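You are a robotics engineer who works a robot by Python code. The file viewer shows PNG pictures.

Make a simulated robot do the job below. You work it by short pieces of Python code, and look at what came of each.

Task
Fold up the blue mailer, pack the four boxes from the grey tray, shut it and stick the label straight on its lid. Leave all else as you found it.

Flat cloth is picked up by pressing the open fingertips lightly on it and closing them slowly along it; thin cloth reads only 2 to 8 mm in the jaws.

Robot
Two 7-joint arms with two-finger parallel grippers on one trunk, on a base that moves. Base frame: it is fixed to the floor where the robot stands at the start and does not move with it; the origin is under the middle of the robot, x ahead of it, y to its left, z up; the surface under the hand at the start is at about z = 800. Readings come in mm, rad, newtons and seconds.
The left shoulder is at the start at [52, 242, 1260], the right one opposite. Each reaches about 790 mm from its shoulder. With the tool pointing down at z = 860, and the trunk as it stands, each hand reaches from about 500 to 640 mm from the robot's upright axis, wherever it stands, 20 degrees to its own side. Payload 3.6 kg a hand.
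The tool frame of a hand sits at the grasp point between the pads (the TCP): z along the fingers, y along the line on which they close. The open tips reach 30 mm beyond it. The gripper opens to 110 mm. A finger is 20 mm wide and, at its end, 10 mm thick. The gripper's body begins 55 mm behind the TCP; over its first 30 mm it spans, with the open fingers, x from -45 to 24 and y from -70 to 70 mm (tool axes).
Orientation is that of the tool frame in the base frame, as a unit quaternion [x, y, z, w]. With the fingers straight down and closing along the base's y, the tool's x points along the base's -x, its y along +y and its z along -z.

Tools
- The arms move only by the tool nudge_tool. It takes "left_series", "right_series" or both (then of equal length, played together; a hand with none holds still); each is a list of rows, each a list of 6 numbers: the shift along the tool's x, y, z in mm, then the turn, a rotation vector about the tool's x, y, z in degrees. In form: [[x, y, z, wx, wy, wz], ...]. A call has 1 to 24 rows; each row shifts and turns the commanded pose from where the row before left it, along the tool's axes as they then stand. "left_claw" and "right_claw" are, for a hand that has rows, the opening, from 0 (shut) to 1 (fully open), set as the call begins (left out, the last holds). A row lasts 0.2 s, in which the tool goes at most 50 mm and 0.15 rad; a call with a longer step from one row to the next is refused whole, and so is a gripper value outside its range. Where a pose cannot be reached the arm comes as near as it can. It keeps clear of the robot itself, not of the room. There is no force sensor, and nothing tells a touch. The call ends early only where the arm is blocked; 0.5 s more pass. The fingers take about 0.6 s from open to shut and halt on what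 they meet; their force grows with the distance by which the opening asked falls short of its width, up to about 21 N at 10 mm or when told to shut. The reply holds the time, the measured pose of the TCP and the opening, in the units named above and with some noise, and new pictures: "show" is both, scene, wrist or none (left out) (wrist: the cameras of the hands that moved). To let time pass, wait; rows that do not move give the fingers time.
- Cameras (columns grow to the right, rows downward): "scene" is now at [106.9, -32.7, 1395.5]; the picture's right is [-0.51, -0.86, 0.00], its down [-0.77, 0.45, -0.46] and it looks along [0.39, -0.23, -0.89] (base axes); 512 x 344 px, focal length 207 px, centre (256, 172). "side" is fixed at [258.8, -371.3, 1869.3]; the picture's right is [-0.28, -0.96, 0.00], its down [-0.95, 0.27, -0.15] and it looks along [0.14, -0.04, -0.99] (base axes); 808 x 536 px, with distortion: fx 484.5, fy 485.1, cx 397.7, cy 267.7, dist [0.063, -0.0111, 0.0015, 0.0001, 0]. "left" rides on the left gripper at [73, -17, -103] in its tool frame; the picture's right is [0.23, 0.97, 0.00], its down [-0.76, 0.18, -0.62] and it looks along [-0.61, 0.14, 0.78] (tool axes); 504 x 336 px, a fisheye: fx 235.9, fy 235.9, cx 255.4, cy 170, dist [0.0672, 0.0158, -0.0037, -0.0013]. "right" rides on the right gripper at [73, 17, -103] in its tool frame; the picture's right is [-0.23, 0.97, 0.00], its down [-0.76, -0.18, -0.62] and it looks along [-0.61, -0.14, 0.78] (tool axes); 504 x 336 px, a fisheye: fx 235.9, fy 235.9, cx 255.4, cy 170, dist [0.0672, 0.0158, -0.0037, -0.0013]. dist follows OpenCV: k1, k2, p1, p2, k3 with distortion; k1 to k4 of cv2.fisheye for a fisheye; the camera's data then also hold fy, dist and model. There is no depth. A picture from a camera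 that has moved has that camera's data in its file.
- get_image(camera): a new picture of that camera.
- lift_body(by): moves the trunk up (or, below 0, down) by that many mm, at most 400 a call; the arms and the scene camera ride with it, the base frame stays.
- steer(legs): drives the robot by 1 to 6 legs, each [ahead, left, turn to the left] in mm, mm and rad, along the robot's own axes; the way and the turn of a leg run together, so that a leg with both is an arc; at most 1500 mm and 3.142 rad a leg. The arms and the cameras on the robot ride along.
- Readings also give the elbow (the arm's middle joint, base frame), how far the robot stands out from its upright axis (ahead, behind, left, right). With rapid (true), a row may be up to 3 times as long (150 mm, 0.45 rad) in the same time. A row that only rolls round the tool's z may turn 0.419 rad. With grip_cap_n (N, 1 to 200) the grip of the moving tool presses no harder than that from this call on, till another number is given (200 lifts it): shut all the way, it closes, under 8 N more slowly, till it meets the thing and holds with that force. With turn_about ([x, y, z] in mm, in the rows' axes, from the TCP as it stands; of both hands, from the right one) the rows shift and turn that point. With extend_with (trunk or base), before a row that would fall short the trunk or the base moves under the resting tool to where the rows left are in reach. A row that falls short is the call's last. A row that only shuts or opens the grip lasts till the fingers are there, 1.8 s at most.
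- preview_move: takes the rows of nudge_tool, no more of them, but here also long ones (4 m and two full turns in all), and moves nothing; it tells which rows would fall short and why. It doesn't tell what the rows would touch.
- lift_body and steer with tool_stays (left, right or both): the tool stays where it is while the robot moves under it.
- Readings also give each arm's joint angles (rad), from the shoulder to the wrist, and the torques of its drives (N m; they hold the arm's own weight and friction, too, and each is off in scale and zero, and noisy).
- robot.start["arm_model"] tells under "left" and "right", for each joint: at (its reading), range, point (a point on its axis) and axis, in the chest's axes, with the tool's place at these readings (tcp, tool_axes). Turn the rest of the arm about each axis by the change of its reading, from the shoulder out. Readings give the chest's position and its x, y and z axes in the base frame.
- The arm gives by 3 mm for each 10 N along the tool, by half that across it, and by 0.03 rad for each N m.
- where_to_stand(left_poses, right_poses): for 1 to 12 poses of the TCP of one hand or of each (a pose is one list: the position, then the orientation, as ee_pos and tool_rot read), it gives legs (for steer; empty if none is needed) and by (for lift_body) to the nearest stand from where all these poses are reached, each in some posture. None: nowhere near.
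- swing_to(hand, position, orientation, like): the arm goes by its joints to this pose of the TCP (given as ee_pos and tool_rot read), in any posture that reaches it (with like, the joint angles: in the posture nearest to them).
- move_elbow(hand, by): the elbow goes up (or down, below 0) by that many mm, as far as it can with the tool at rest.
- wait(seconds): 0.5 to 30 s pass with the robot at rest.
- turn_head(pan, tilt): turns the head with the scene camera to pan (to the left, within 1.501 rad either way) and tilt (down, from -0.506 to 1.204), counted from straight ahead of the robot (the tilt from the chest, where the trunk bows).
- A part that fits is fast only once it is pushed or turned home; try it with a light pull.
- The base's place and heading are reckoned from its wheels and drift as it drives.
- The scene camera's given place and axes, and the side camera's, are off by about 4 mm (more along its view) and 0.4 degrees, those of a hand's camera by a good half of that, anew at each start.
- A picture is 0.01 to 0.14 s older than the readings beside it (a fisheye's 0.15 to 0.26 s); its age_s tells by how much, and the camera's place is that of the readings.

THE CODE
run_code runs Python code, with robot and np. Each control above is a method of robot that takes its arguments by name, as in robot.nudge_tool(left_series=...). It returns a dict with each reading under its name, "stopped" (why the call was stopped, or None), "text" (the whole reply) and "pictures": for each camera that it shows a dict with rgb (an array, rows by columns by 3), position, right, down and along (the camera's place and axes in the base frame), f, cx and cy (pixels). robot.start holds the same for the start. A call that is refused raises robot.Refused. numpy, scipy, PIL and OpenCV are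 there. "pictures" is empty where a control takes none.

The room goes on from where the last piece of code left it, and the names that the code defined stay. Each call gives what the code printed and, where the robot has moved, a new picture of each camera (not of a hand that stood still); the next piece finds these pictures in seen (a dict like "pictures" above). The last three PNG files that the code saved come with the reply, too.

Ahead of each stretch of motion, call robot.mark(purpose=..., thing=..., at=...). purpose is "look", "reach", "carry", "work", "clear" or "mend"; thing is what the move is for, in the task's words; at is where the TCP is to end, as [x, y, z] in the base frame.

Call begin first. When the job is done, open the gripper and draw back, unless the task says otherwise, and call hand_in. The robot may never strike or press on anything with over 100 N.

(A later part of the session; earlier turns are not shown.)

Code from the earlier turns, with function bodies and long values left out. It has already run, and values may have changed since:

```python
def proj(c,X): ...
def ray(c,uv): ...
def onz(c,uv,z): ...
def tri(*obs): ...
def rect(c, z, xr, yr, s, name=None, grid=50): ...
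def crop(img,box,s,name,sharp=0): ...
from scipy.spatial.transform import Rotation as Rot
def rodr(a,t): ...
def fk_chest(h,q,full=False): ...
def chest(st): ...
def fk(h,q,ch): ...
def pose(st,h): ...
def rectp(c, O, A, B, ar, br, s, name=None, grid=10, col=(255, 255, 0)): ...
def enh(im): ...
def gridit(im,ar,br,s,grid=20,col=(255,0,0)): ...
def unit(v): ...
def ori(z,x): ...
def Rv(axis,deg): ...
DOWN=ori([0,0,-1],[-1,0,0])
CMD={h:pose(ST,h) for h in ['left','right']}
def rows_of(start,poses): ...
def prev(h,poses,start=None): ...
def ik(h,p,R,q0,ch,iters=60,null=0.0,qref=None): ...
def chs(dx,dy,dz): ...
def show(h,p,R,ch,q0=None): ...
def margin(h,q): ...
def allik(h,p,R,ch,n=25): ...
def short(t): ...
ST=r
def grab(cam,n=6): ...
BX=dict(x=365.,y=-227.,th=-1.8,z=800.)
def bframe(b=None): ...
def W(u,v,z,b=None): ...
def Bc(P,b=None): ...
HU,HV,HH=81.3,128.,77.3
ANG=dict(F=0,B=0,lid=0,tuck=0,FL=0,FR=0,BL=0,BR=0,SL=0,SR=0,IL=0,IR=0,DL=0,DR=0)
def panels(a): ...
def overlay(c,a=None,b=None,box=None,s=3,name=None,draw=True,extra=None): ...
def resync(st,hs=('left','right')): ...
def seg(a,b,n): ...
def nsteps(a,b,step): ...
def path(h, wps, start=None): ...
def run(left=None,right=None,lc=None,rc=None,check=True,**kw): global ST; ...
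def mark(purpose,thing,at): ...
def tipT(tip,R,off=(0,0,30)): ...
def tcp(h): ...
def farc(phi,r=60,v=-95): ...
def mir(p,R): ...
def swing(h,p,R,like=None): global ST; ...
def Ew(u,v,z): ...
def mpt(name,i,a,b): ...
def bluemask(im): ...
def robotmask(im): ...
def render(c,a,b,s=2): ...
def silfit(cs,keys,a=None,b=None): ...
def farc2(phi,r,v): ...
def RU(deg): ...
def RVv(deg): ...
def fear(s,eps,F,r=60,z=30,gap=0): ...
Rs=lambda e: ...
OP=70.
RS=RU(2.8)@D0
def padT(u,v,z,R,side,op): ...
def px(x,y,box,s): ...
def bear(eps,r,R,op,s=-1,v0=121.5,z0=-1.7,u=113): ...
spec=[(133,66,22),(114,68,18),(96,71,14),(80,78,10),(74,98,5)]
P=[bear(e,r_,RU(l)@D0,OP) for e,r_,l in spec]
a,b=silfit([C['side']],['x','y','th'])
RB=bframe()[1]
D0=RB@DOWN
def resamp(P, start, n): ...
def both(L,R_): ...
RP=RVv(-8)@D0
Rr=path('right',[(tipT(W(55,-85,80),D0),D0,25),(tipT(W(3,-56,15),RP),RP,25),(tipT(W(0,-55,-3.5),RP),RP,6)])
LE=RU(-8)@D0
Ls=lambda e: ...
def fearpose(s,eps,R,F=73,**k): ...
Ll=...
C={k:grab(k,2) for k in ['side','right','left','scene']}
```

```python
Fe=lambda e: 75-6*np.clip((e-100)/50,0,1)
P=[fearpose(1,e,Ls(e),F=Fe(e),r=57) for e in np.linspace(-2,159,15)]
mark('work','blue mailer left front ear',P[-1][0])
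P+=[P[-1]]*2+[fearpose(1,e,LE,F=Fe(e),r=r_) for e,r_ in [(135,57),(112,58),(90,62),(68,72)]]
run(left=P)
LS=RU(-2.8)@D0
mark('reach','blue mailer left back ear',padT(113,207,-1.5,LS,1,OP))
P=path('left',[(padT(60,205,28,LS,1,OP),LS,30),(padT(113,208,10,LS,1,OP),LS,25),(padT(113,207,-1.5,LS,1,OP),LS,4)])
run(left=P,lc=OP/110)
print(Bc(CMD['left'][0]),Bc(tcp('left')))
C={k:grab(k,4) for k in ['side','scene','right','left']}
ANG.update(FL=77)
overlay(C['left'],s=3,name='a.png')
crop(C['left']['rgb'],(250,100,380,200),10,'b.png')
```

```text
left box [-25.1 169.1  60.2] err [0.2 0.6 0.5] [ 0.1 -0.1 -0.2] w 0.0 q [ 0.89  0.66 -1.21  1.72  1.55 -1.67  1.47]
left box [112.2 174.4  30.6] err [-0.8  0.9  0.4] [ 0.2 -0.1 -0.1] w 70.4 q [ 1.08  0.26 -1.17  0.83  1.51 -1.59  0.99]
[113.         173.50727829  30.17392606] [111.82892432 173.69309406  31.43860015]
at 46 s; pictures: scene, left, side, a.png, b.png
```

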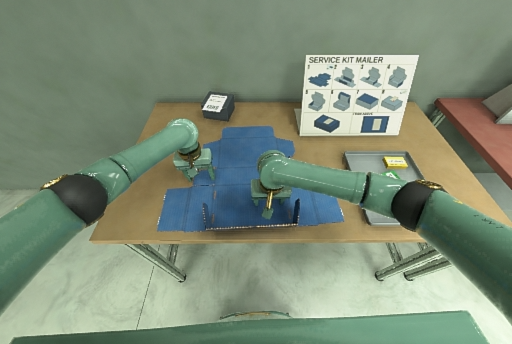

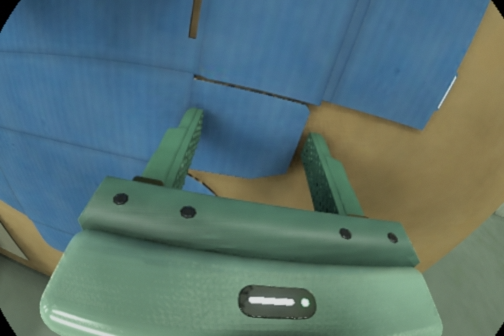

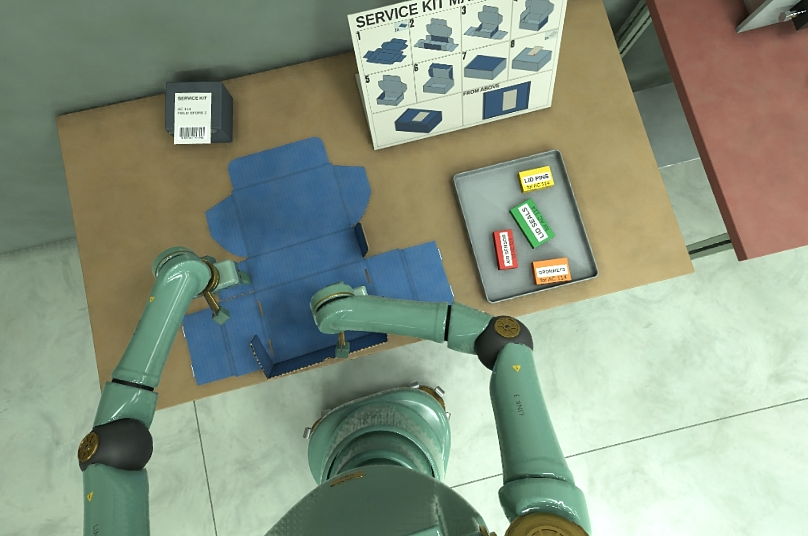

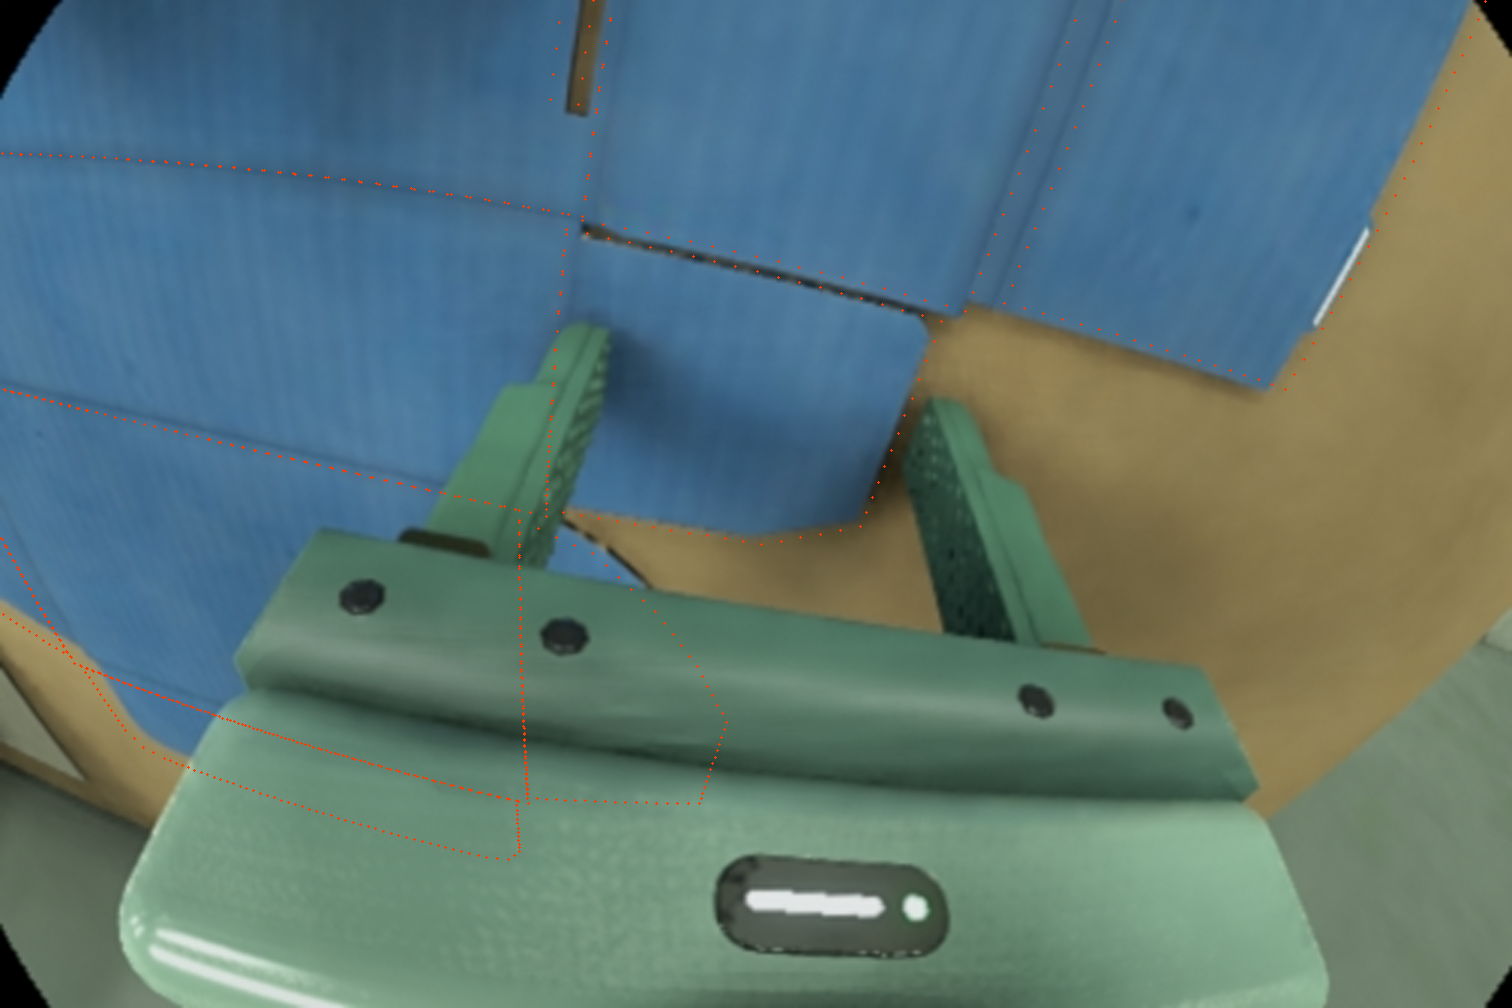

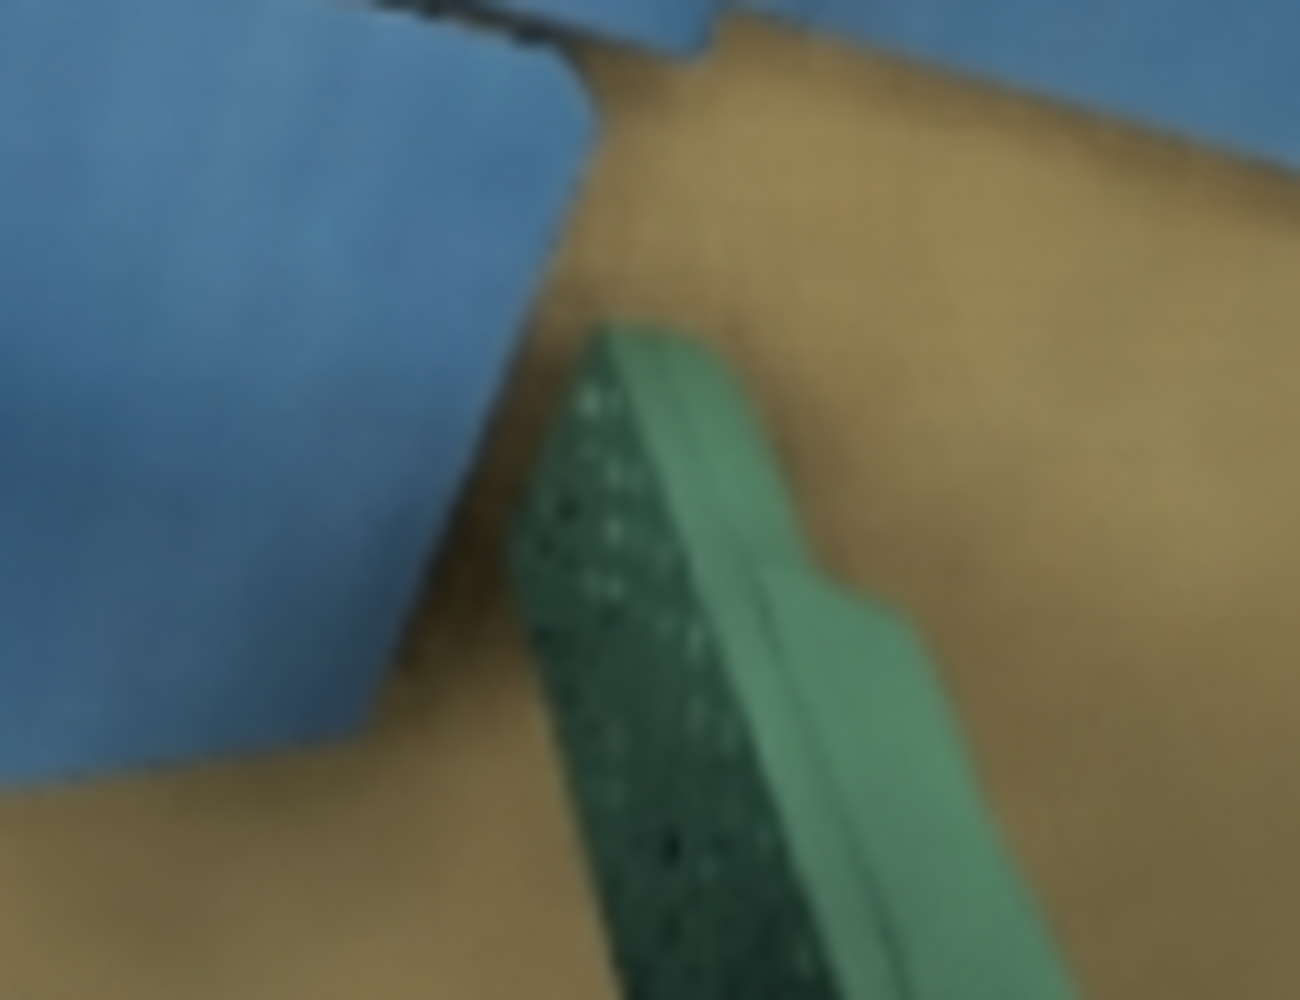

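```python
c=C['left']; bx=(250,100)
pf=Bc(onz(c,px(605,322,bx,10),800.5)); pb=Bc(onz(c,px(505,550,bx,10),800.5)); e1=Bc(onz(c,px(530,322,bx,10),800.5)); e2=Bc(onz(c,px(437,550,bx,10),800.5))
gap=(pf[1]+pb[1]-e1[1]-e2[1])/2+0.5; print(pf,pb,e1,e2,gap)
v0=207-gap-77
Lb=lambda e,r_,l: bear(e,r_,RU(-l)@D0,OP,s=1,v0=v0,z0=-2.2)
P=[Lb(0,r_,2.8) for r_ in (78,76,74.6,74.6)]+[Lb(e,74.6,2.8) for e in (3,7,12,18,25,32)]
P+=[Lb(*x) for x in [(40,74.8,3),(48,74.5,5),(57,73,8),(67,70,11),(78,67,14),(90,65,17),(103,65,20),(116,65,22),(129,65,24),(141,65,25),(153,65,25),(153,65,25)]]
mark('work','blue mailer left back ear',P[-1][0])
run(left=P)
Cc=grab('left',2); overlay(Cc,a=dict(ANG,BL=155),s=2,name='a.png')
VE=v0
gp=(tipT(W(HU+54,VE+1,47),D0),D0)
P=[bear(e,r_,RU(-l)@D0,OP,s=1,v0=v0,z0=-2.2,u=u_) for e,r_,l,u_ in [(133,66,22,114),(114,66,16,116),(96,65,10,120),(78,62,4,127)]]+[gp]
mark('reach','blue mailer back wall (by its left ear)',gp[0])
run(left=P)
C={k:grab(k,3) for k in ['side','scene','right','left']}
ANG.update(BL=77)
overlay(C['left'],s=3,name='b.png')
a,b=silfit([C['side']],['x','y','th'])
```

```text
[102.75235163 206.18173696  -0.5       ] [121.45168262 205.78783245  -0.5       ] [104.09286017 201.44493758  -0.5       ] [122.70530605 201.23101455  -0.5       ] 5.146808640039538
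left box [111.   48.1  69.4] err [-2.   0.2  0.1] [-0.1  0.  -0.1] w 70.3 q [ 1.05  0.13 -1.    0.83  1.64 -1.47  0.92]
left box [134.  125.6  77.2] err [-1.3 -0.3  0.2] [ 0.  -0.2 -0. ] w 70.1 q [ 1.18  0.09 -1.16  0.68  1.52 -1.7   1.06]
{'x': 371.7, 'y': -224.4, 'th': 0.9} 2817
at 53 s; pictures: scene, left, side, a.png, b.png
```

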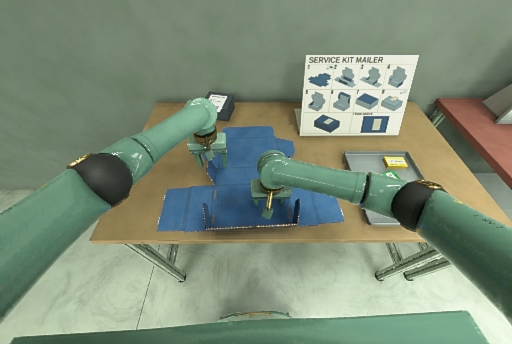

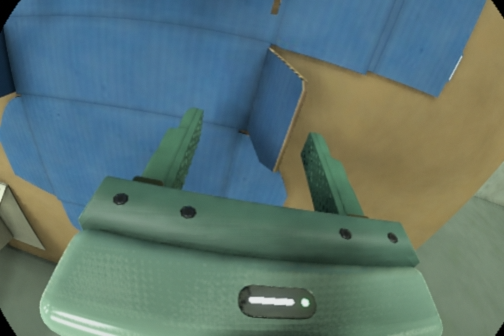

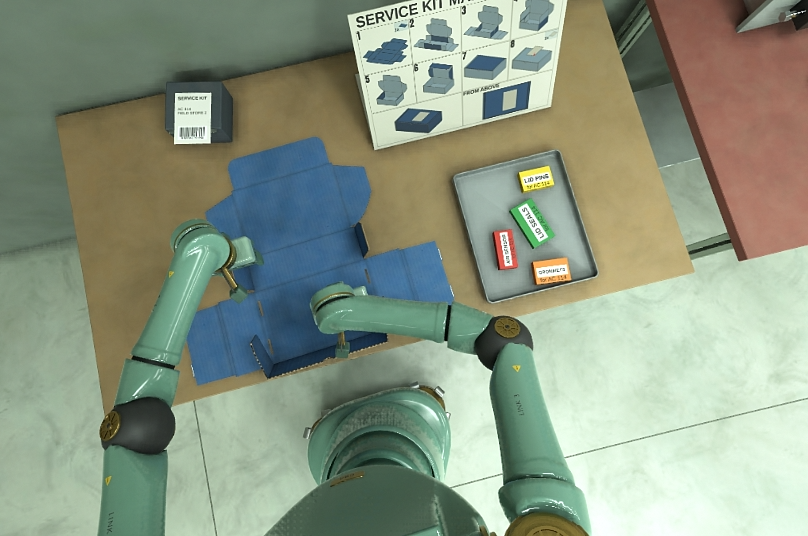

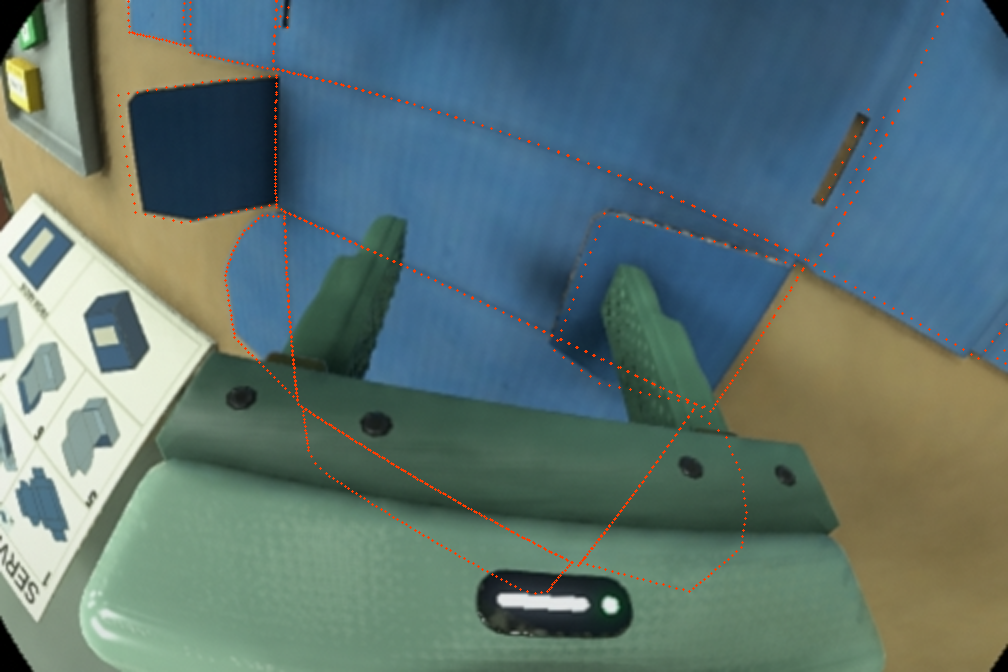

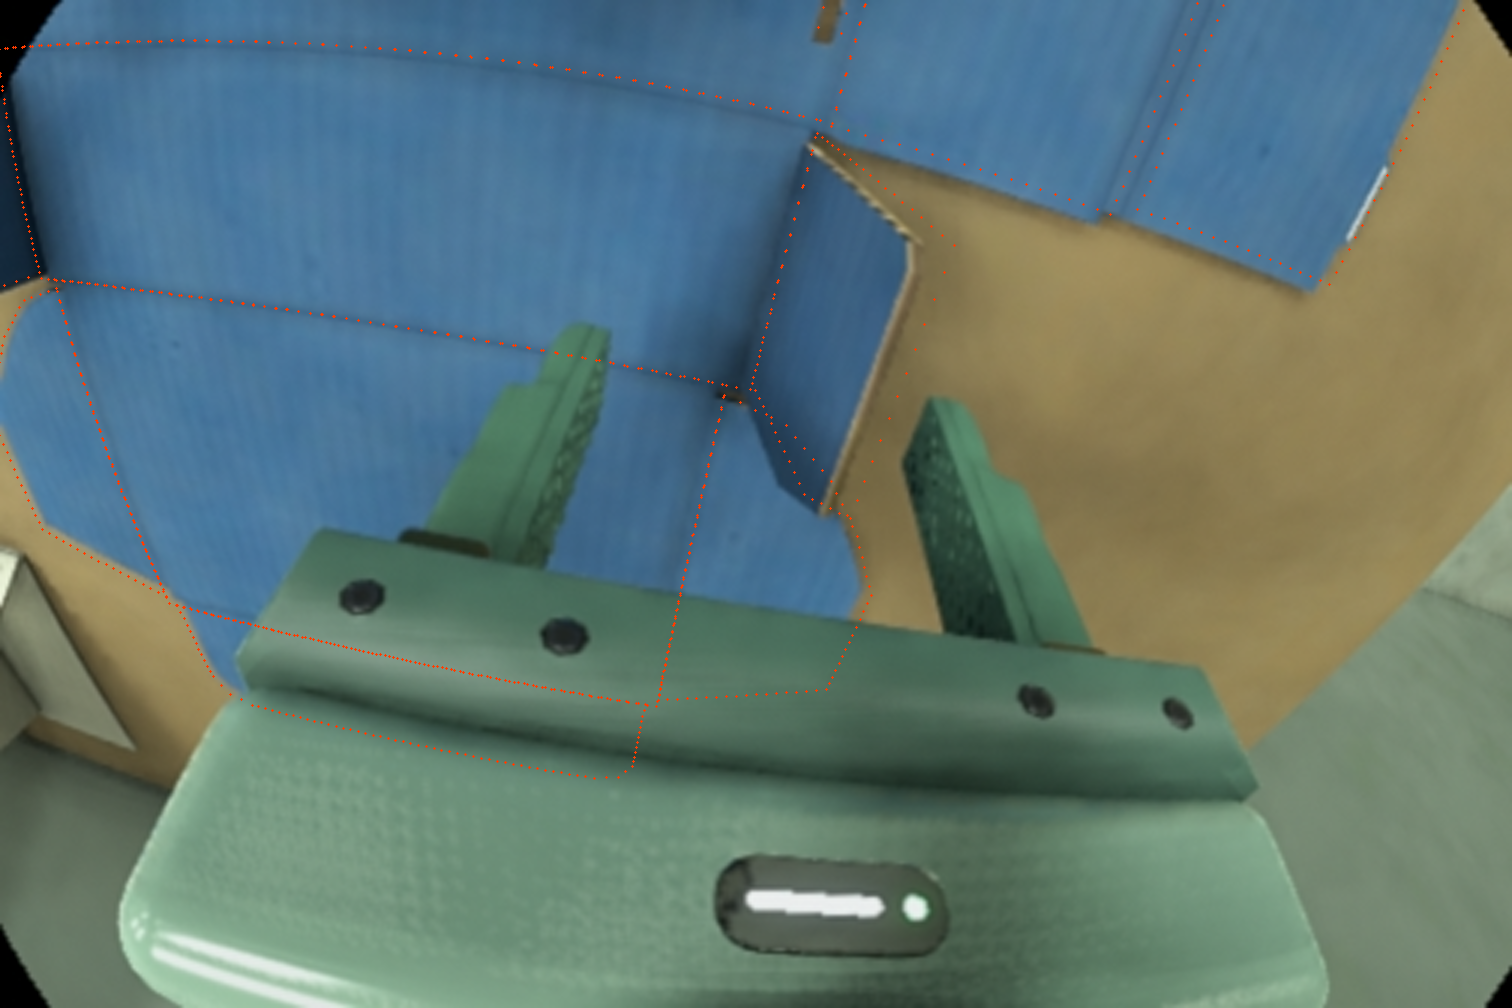

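```python
mark('work','blue mailer back wall',W(20,125,70))
run(left=[CMD['left']],lc=0,grip_cap_n=6)
def braise(t,tilt):
    R=RVv(-tilt)@D0; a_=np.radians(47+t)
    return (tipT(W(HU+79.2*np.cos(a_),VE+0.5,79.2*np.sin(a_)),R,(0,0,19)),R)
P=[braise(t,t*20/90) for t in np.linspace(4,56,8)]
run(left=P)
C={k:grab(k,3) for k in ['side','scene','right','left']}
ANG.update(BL=90,B=52)
overlay(C['side'],box=(150,120,490,420),s=4,name='a.png',b=b)
overlay(C['scene'],box=(130,80,380,260),s=5,name='b.png')
```

```text
left box [133.5 126.1  77.5] err [-1.8  0.2  0.5] [ 0.1  0.  -0.1] w 2.6 q [ 1.18  0.09 -1.15  0.69  1.51 -1.71  1.07]
left box [ 61.4 128.   97.5] err [2.  2.6 1.8] [ 0.1 -0.9  0.1] w 3.4 q [ 1.06  0.44 -1.27  1.53  1.37 -1.74  1.57]
at 60 s; pictures: scene, left, side, a.png, b.png
```

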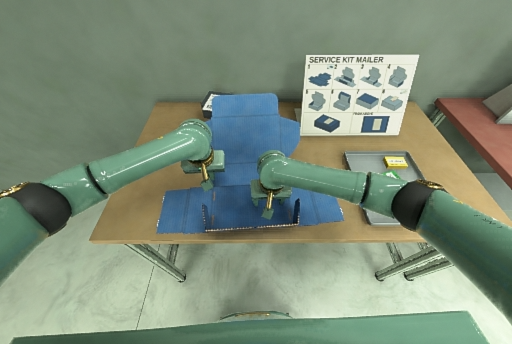

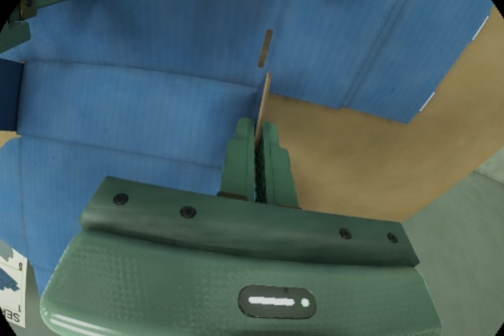

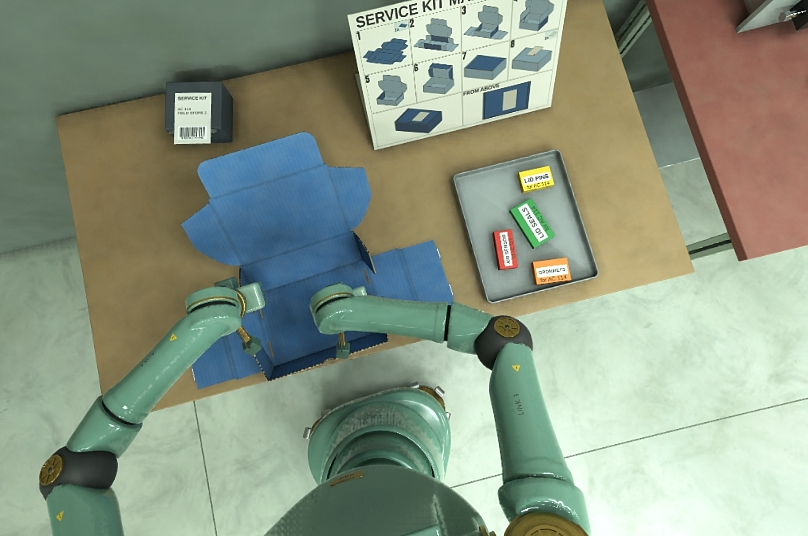

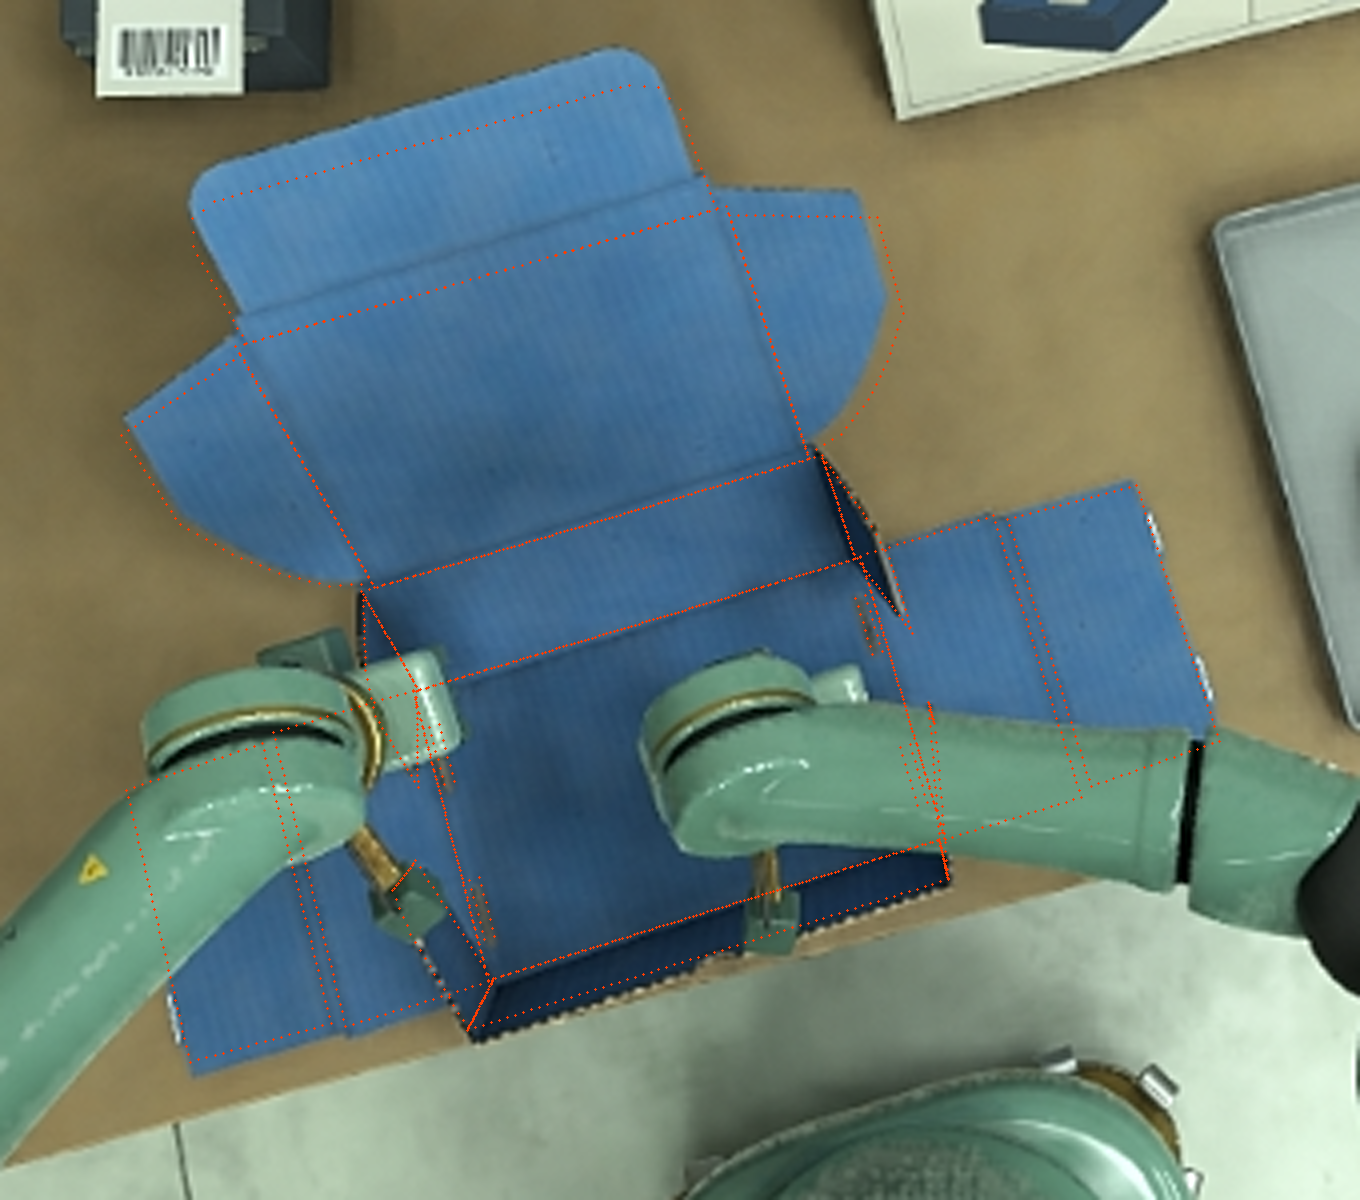

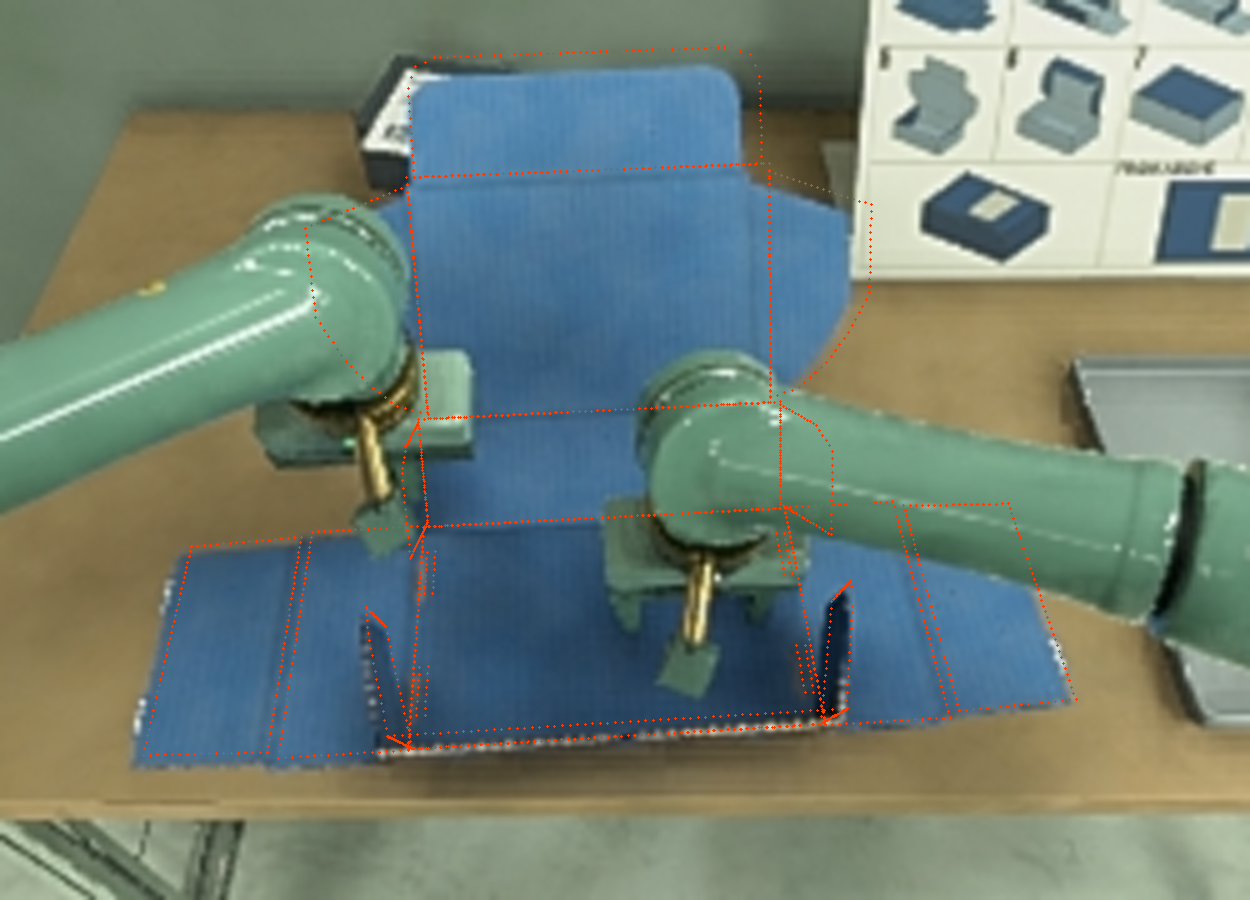

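```python
def fitall(keys,cams=('side',),a=None):
    global RB,D0,BS
    b0=dict(BX); b0['x']+=0.6; b0['y']+=1.4; b0['th']+=0.2
    a,b=silfit([C[k] for k in cams],keys,a=a,b=b0)
    a,b=silfit([C[k] for k in cams],keys,a=a,b=b)
    BS=b; ANG.update(a); BX.update(x=b['x']-0.6,y=b['y']-1.4,th=b['th']-0.2); RB=bframe()[1]; D0=RB@DOWN
old=dict(BX); Dold=D0.copy()
fitall(['x','y','th','B','lid','F'],cams=('side','scene'))
overlay(C['side'],box=(150,120,490,420),s=4,name='a.png',b=BS)
overlay(C['left'],s=3,name='b.png')
print(Bc(CMD['left'][0]),Bc(ST['left_ee_pos']),ST['left_joint torques'])
```

```text
{'x': 369.8, 'y': -223.8, 'th': 1.9, 'B': 41.0, 'lid': 3.1, 'F': 71.7} 4154
{'x': 369.7, 'y': -223.0, 'th': 1.8, 'B': 40.2, 'lid': 4.7, 'F': 73.9} 4129
[ 63.97755358 121.44456896  95.723712  ] [ 66.06713991 124.02027569  97.5       ] [10.7, -0.7, 4.15, 2.49, 1.54, 0.62, -0.19]
at 60 s; pictures: a.png, b.png
```

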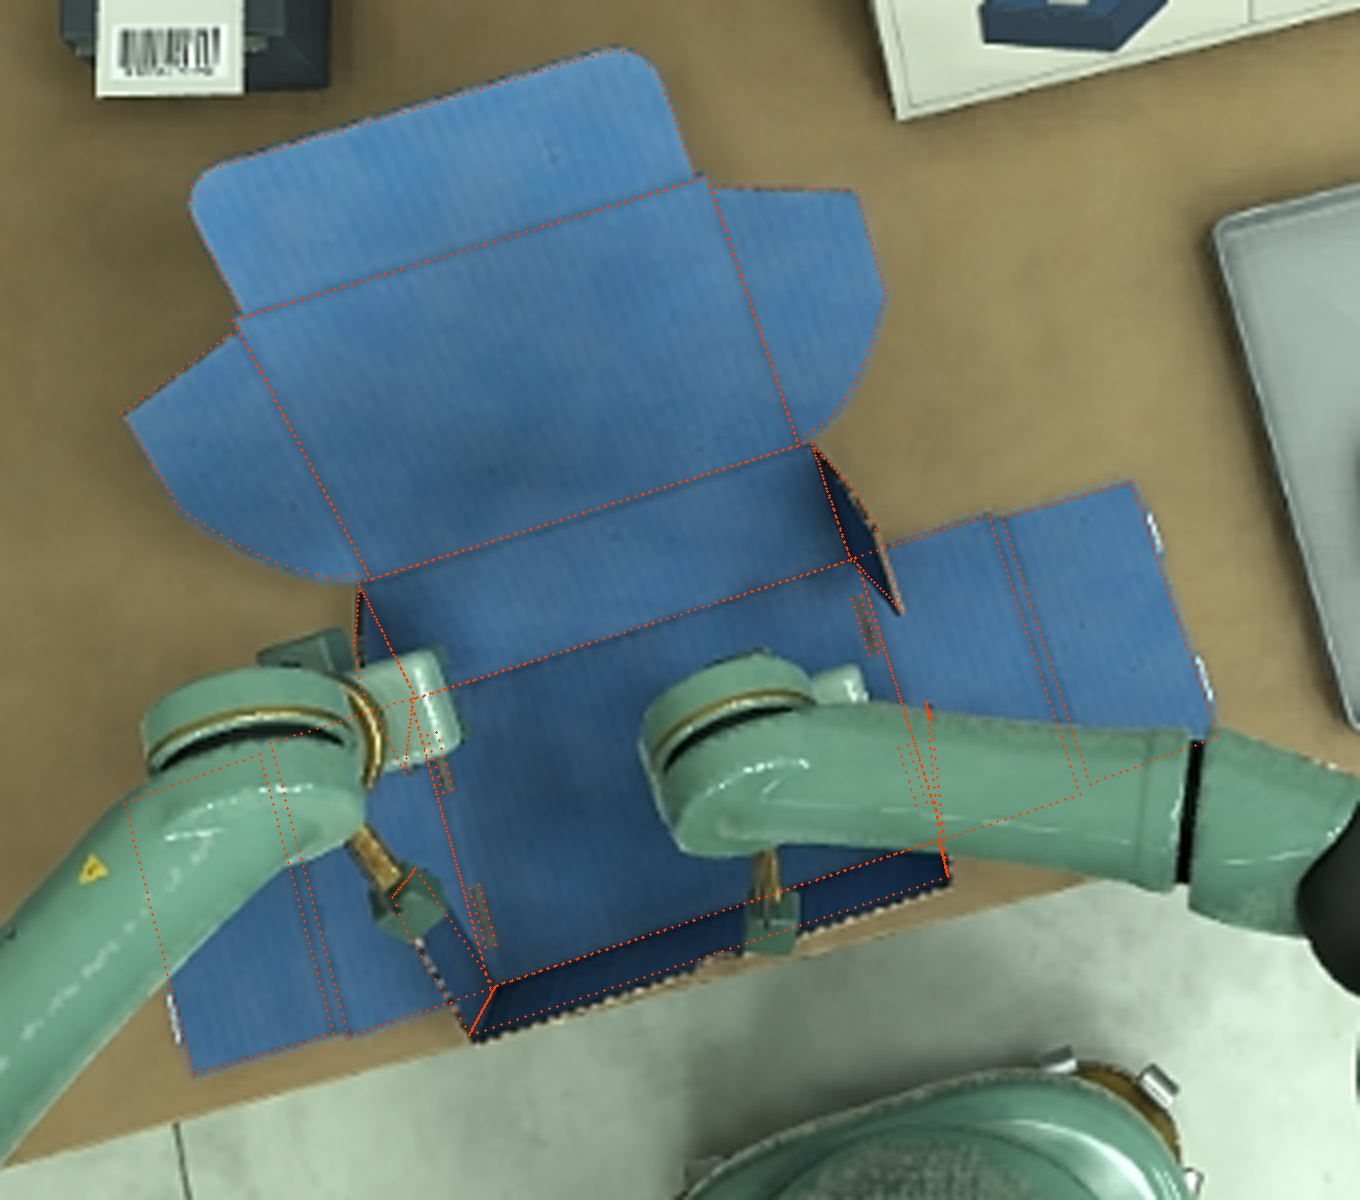

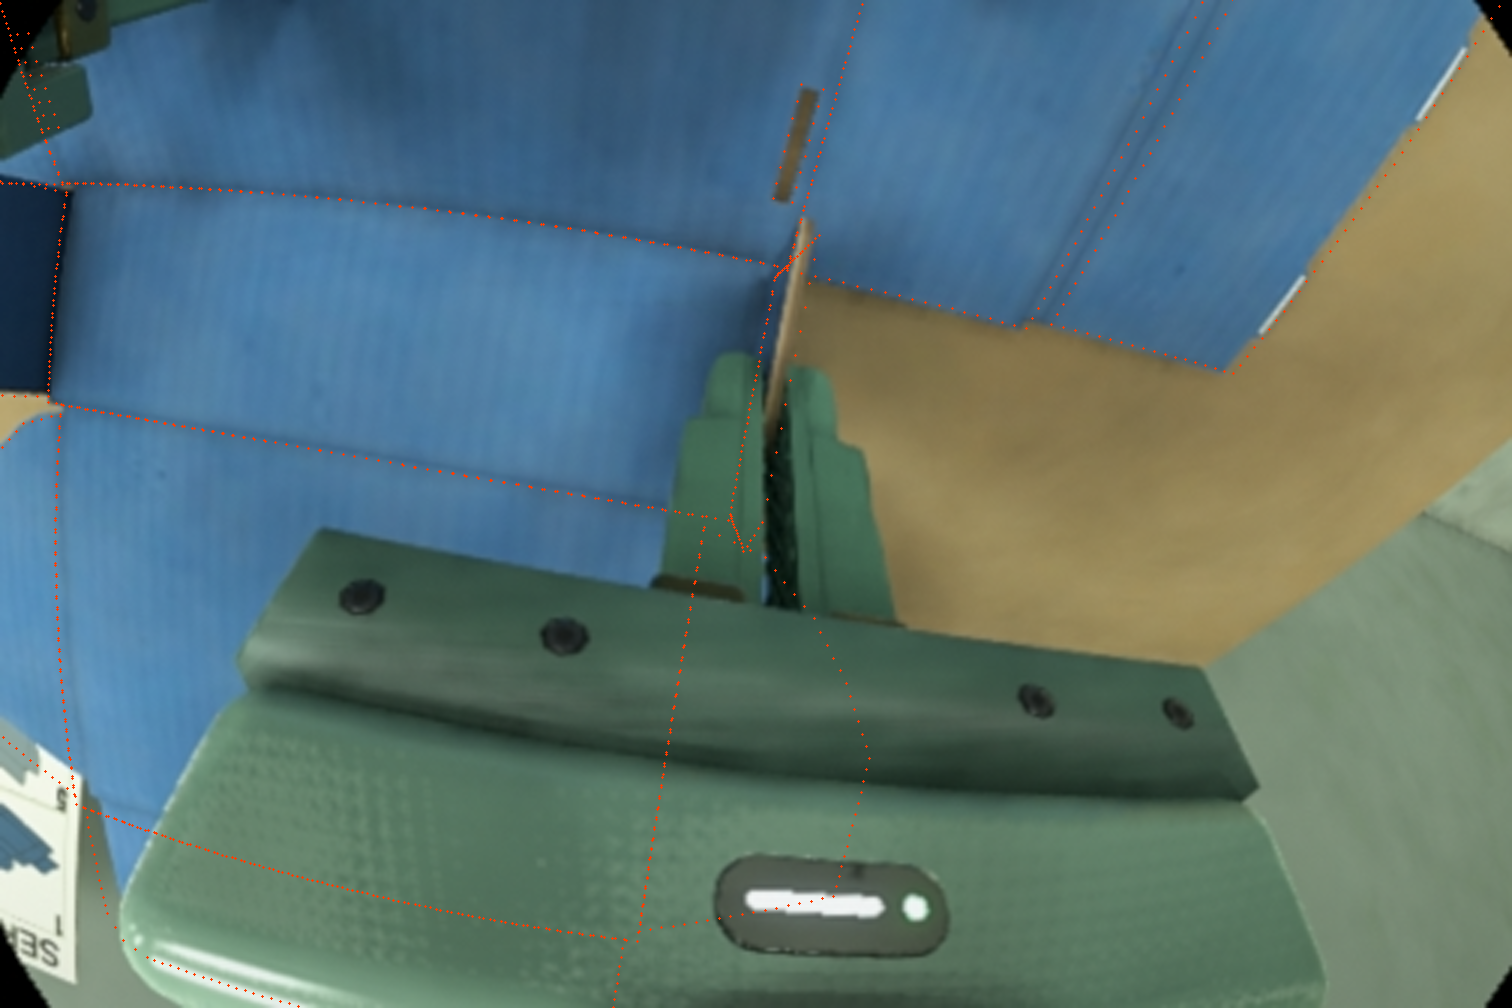

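```python
def earpose(B,a_,r_,tilt,v=125):
    R=RVv(-tilt)@D0; t=np.radians(B)
    return (tipT(W(HU+a_*np.cos(t)-r_*np.sin(t),v,a_*np.sin(t)+r_*np.cos(t)),R,(0,0,19)),R)
P=[earpose(41,41,67,13,123.5)]*2+[earpose(B,41,67-5*(B-41)/44,13+14*(B-41)/44) for B in np.linspace(47,85,7)]
run(left=P,lc=0,grip_cap_n=200)
C={k:grab(k,3) for k in ['side','scene','right','left']}
ANG.update(B=80,lid=2)
fitall(['x','y','th','B','lid'],cams=('side','scene'))
overlay(C['side'],box=(150,120,490,420),s=4,name='a.png',b=BS)
overlay(C['left'],s=3,name='b.png')
overlay(C['right'],s=3,name='c.png')
print(Bc(CMD['left'][0]),Bc(ST['left_ee_pos']),ST['left_joint torques'])
```

```text
left box [ 11.5 125.2  70. ] err [-3.   0.2  6.8] [-0.  -1.5  0.2] w 2.4 q [ 0.89  0.55 -1.36  1.84  0.92 -1.66  1.81]
{'x': 369.0, 'y': -223.9, 'th': 2.2, 'B': 78.0, 'lid': 2.3} 4090
{'x': 368.6, 'y': -223.5, 'th': 2.1, 'B': 78.5, 'lid': 1.5} 4074
[ 16.21837596 125.38829385  63.17676263] [ 13.21614311 125.64804897  70.        ] [7.5, 1.72, 2.39, 0.32, 1.04, 0.51, -0.19]
at 62 s; pictures: scene, left, side, a.png, b.png, c.png
```

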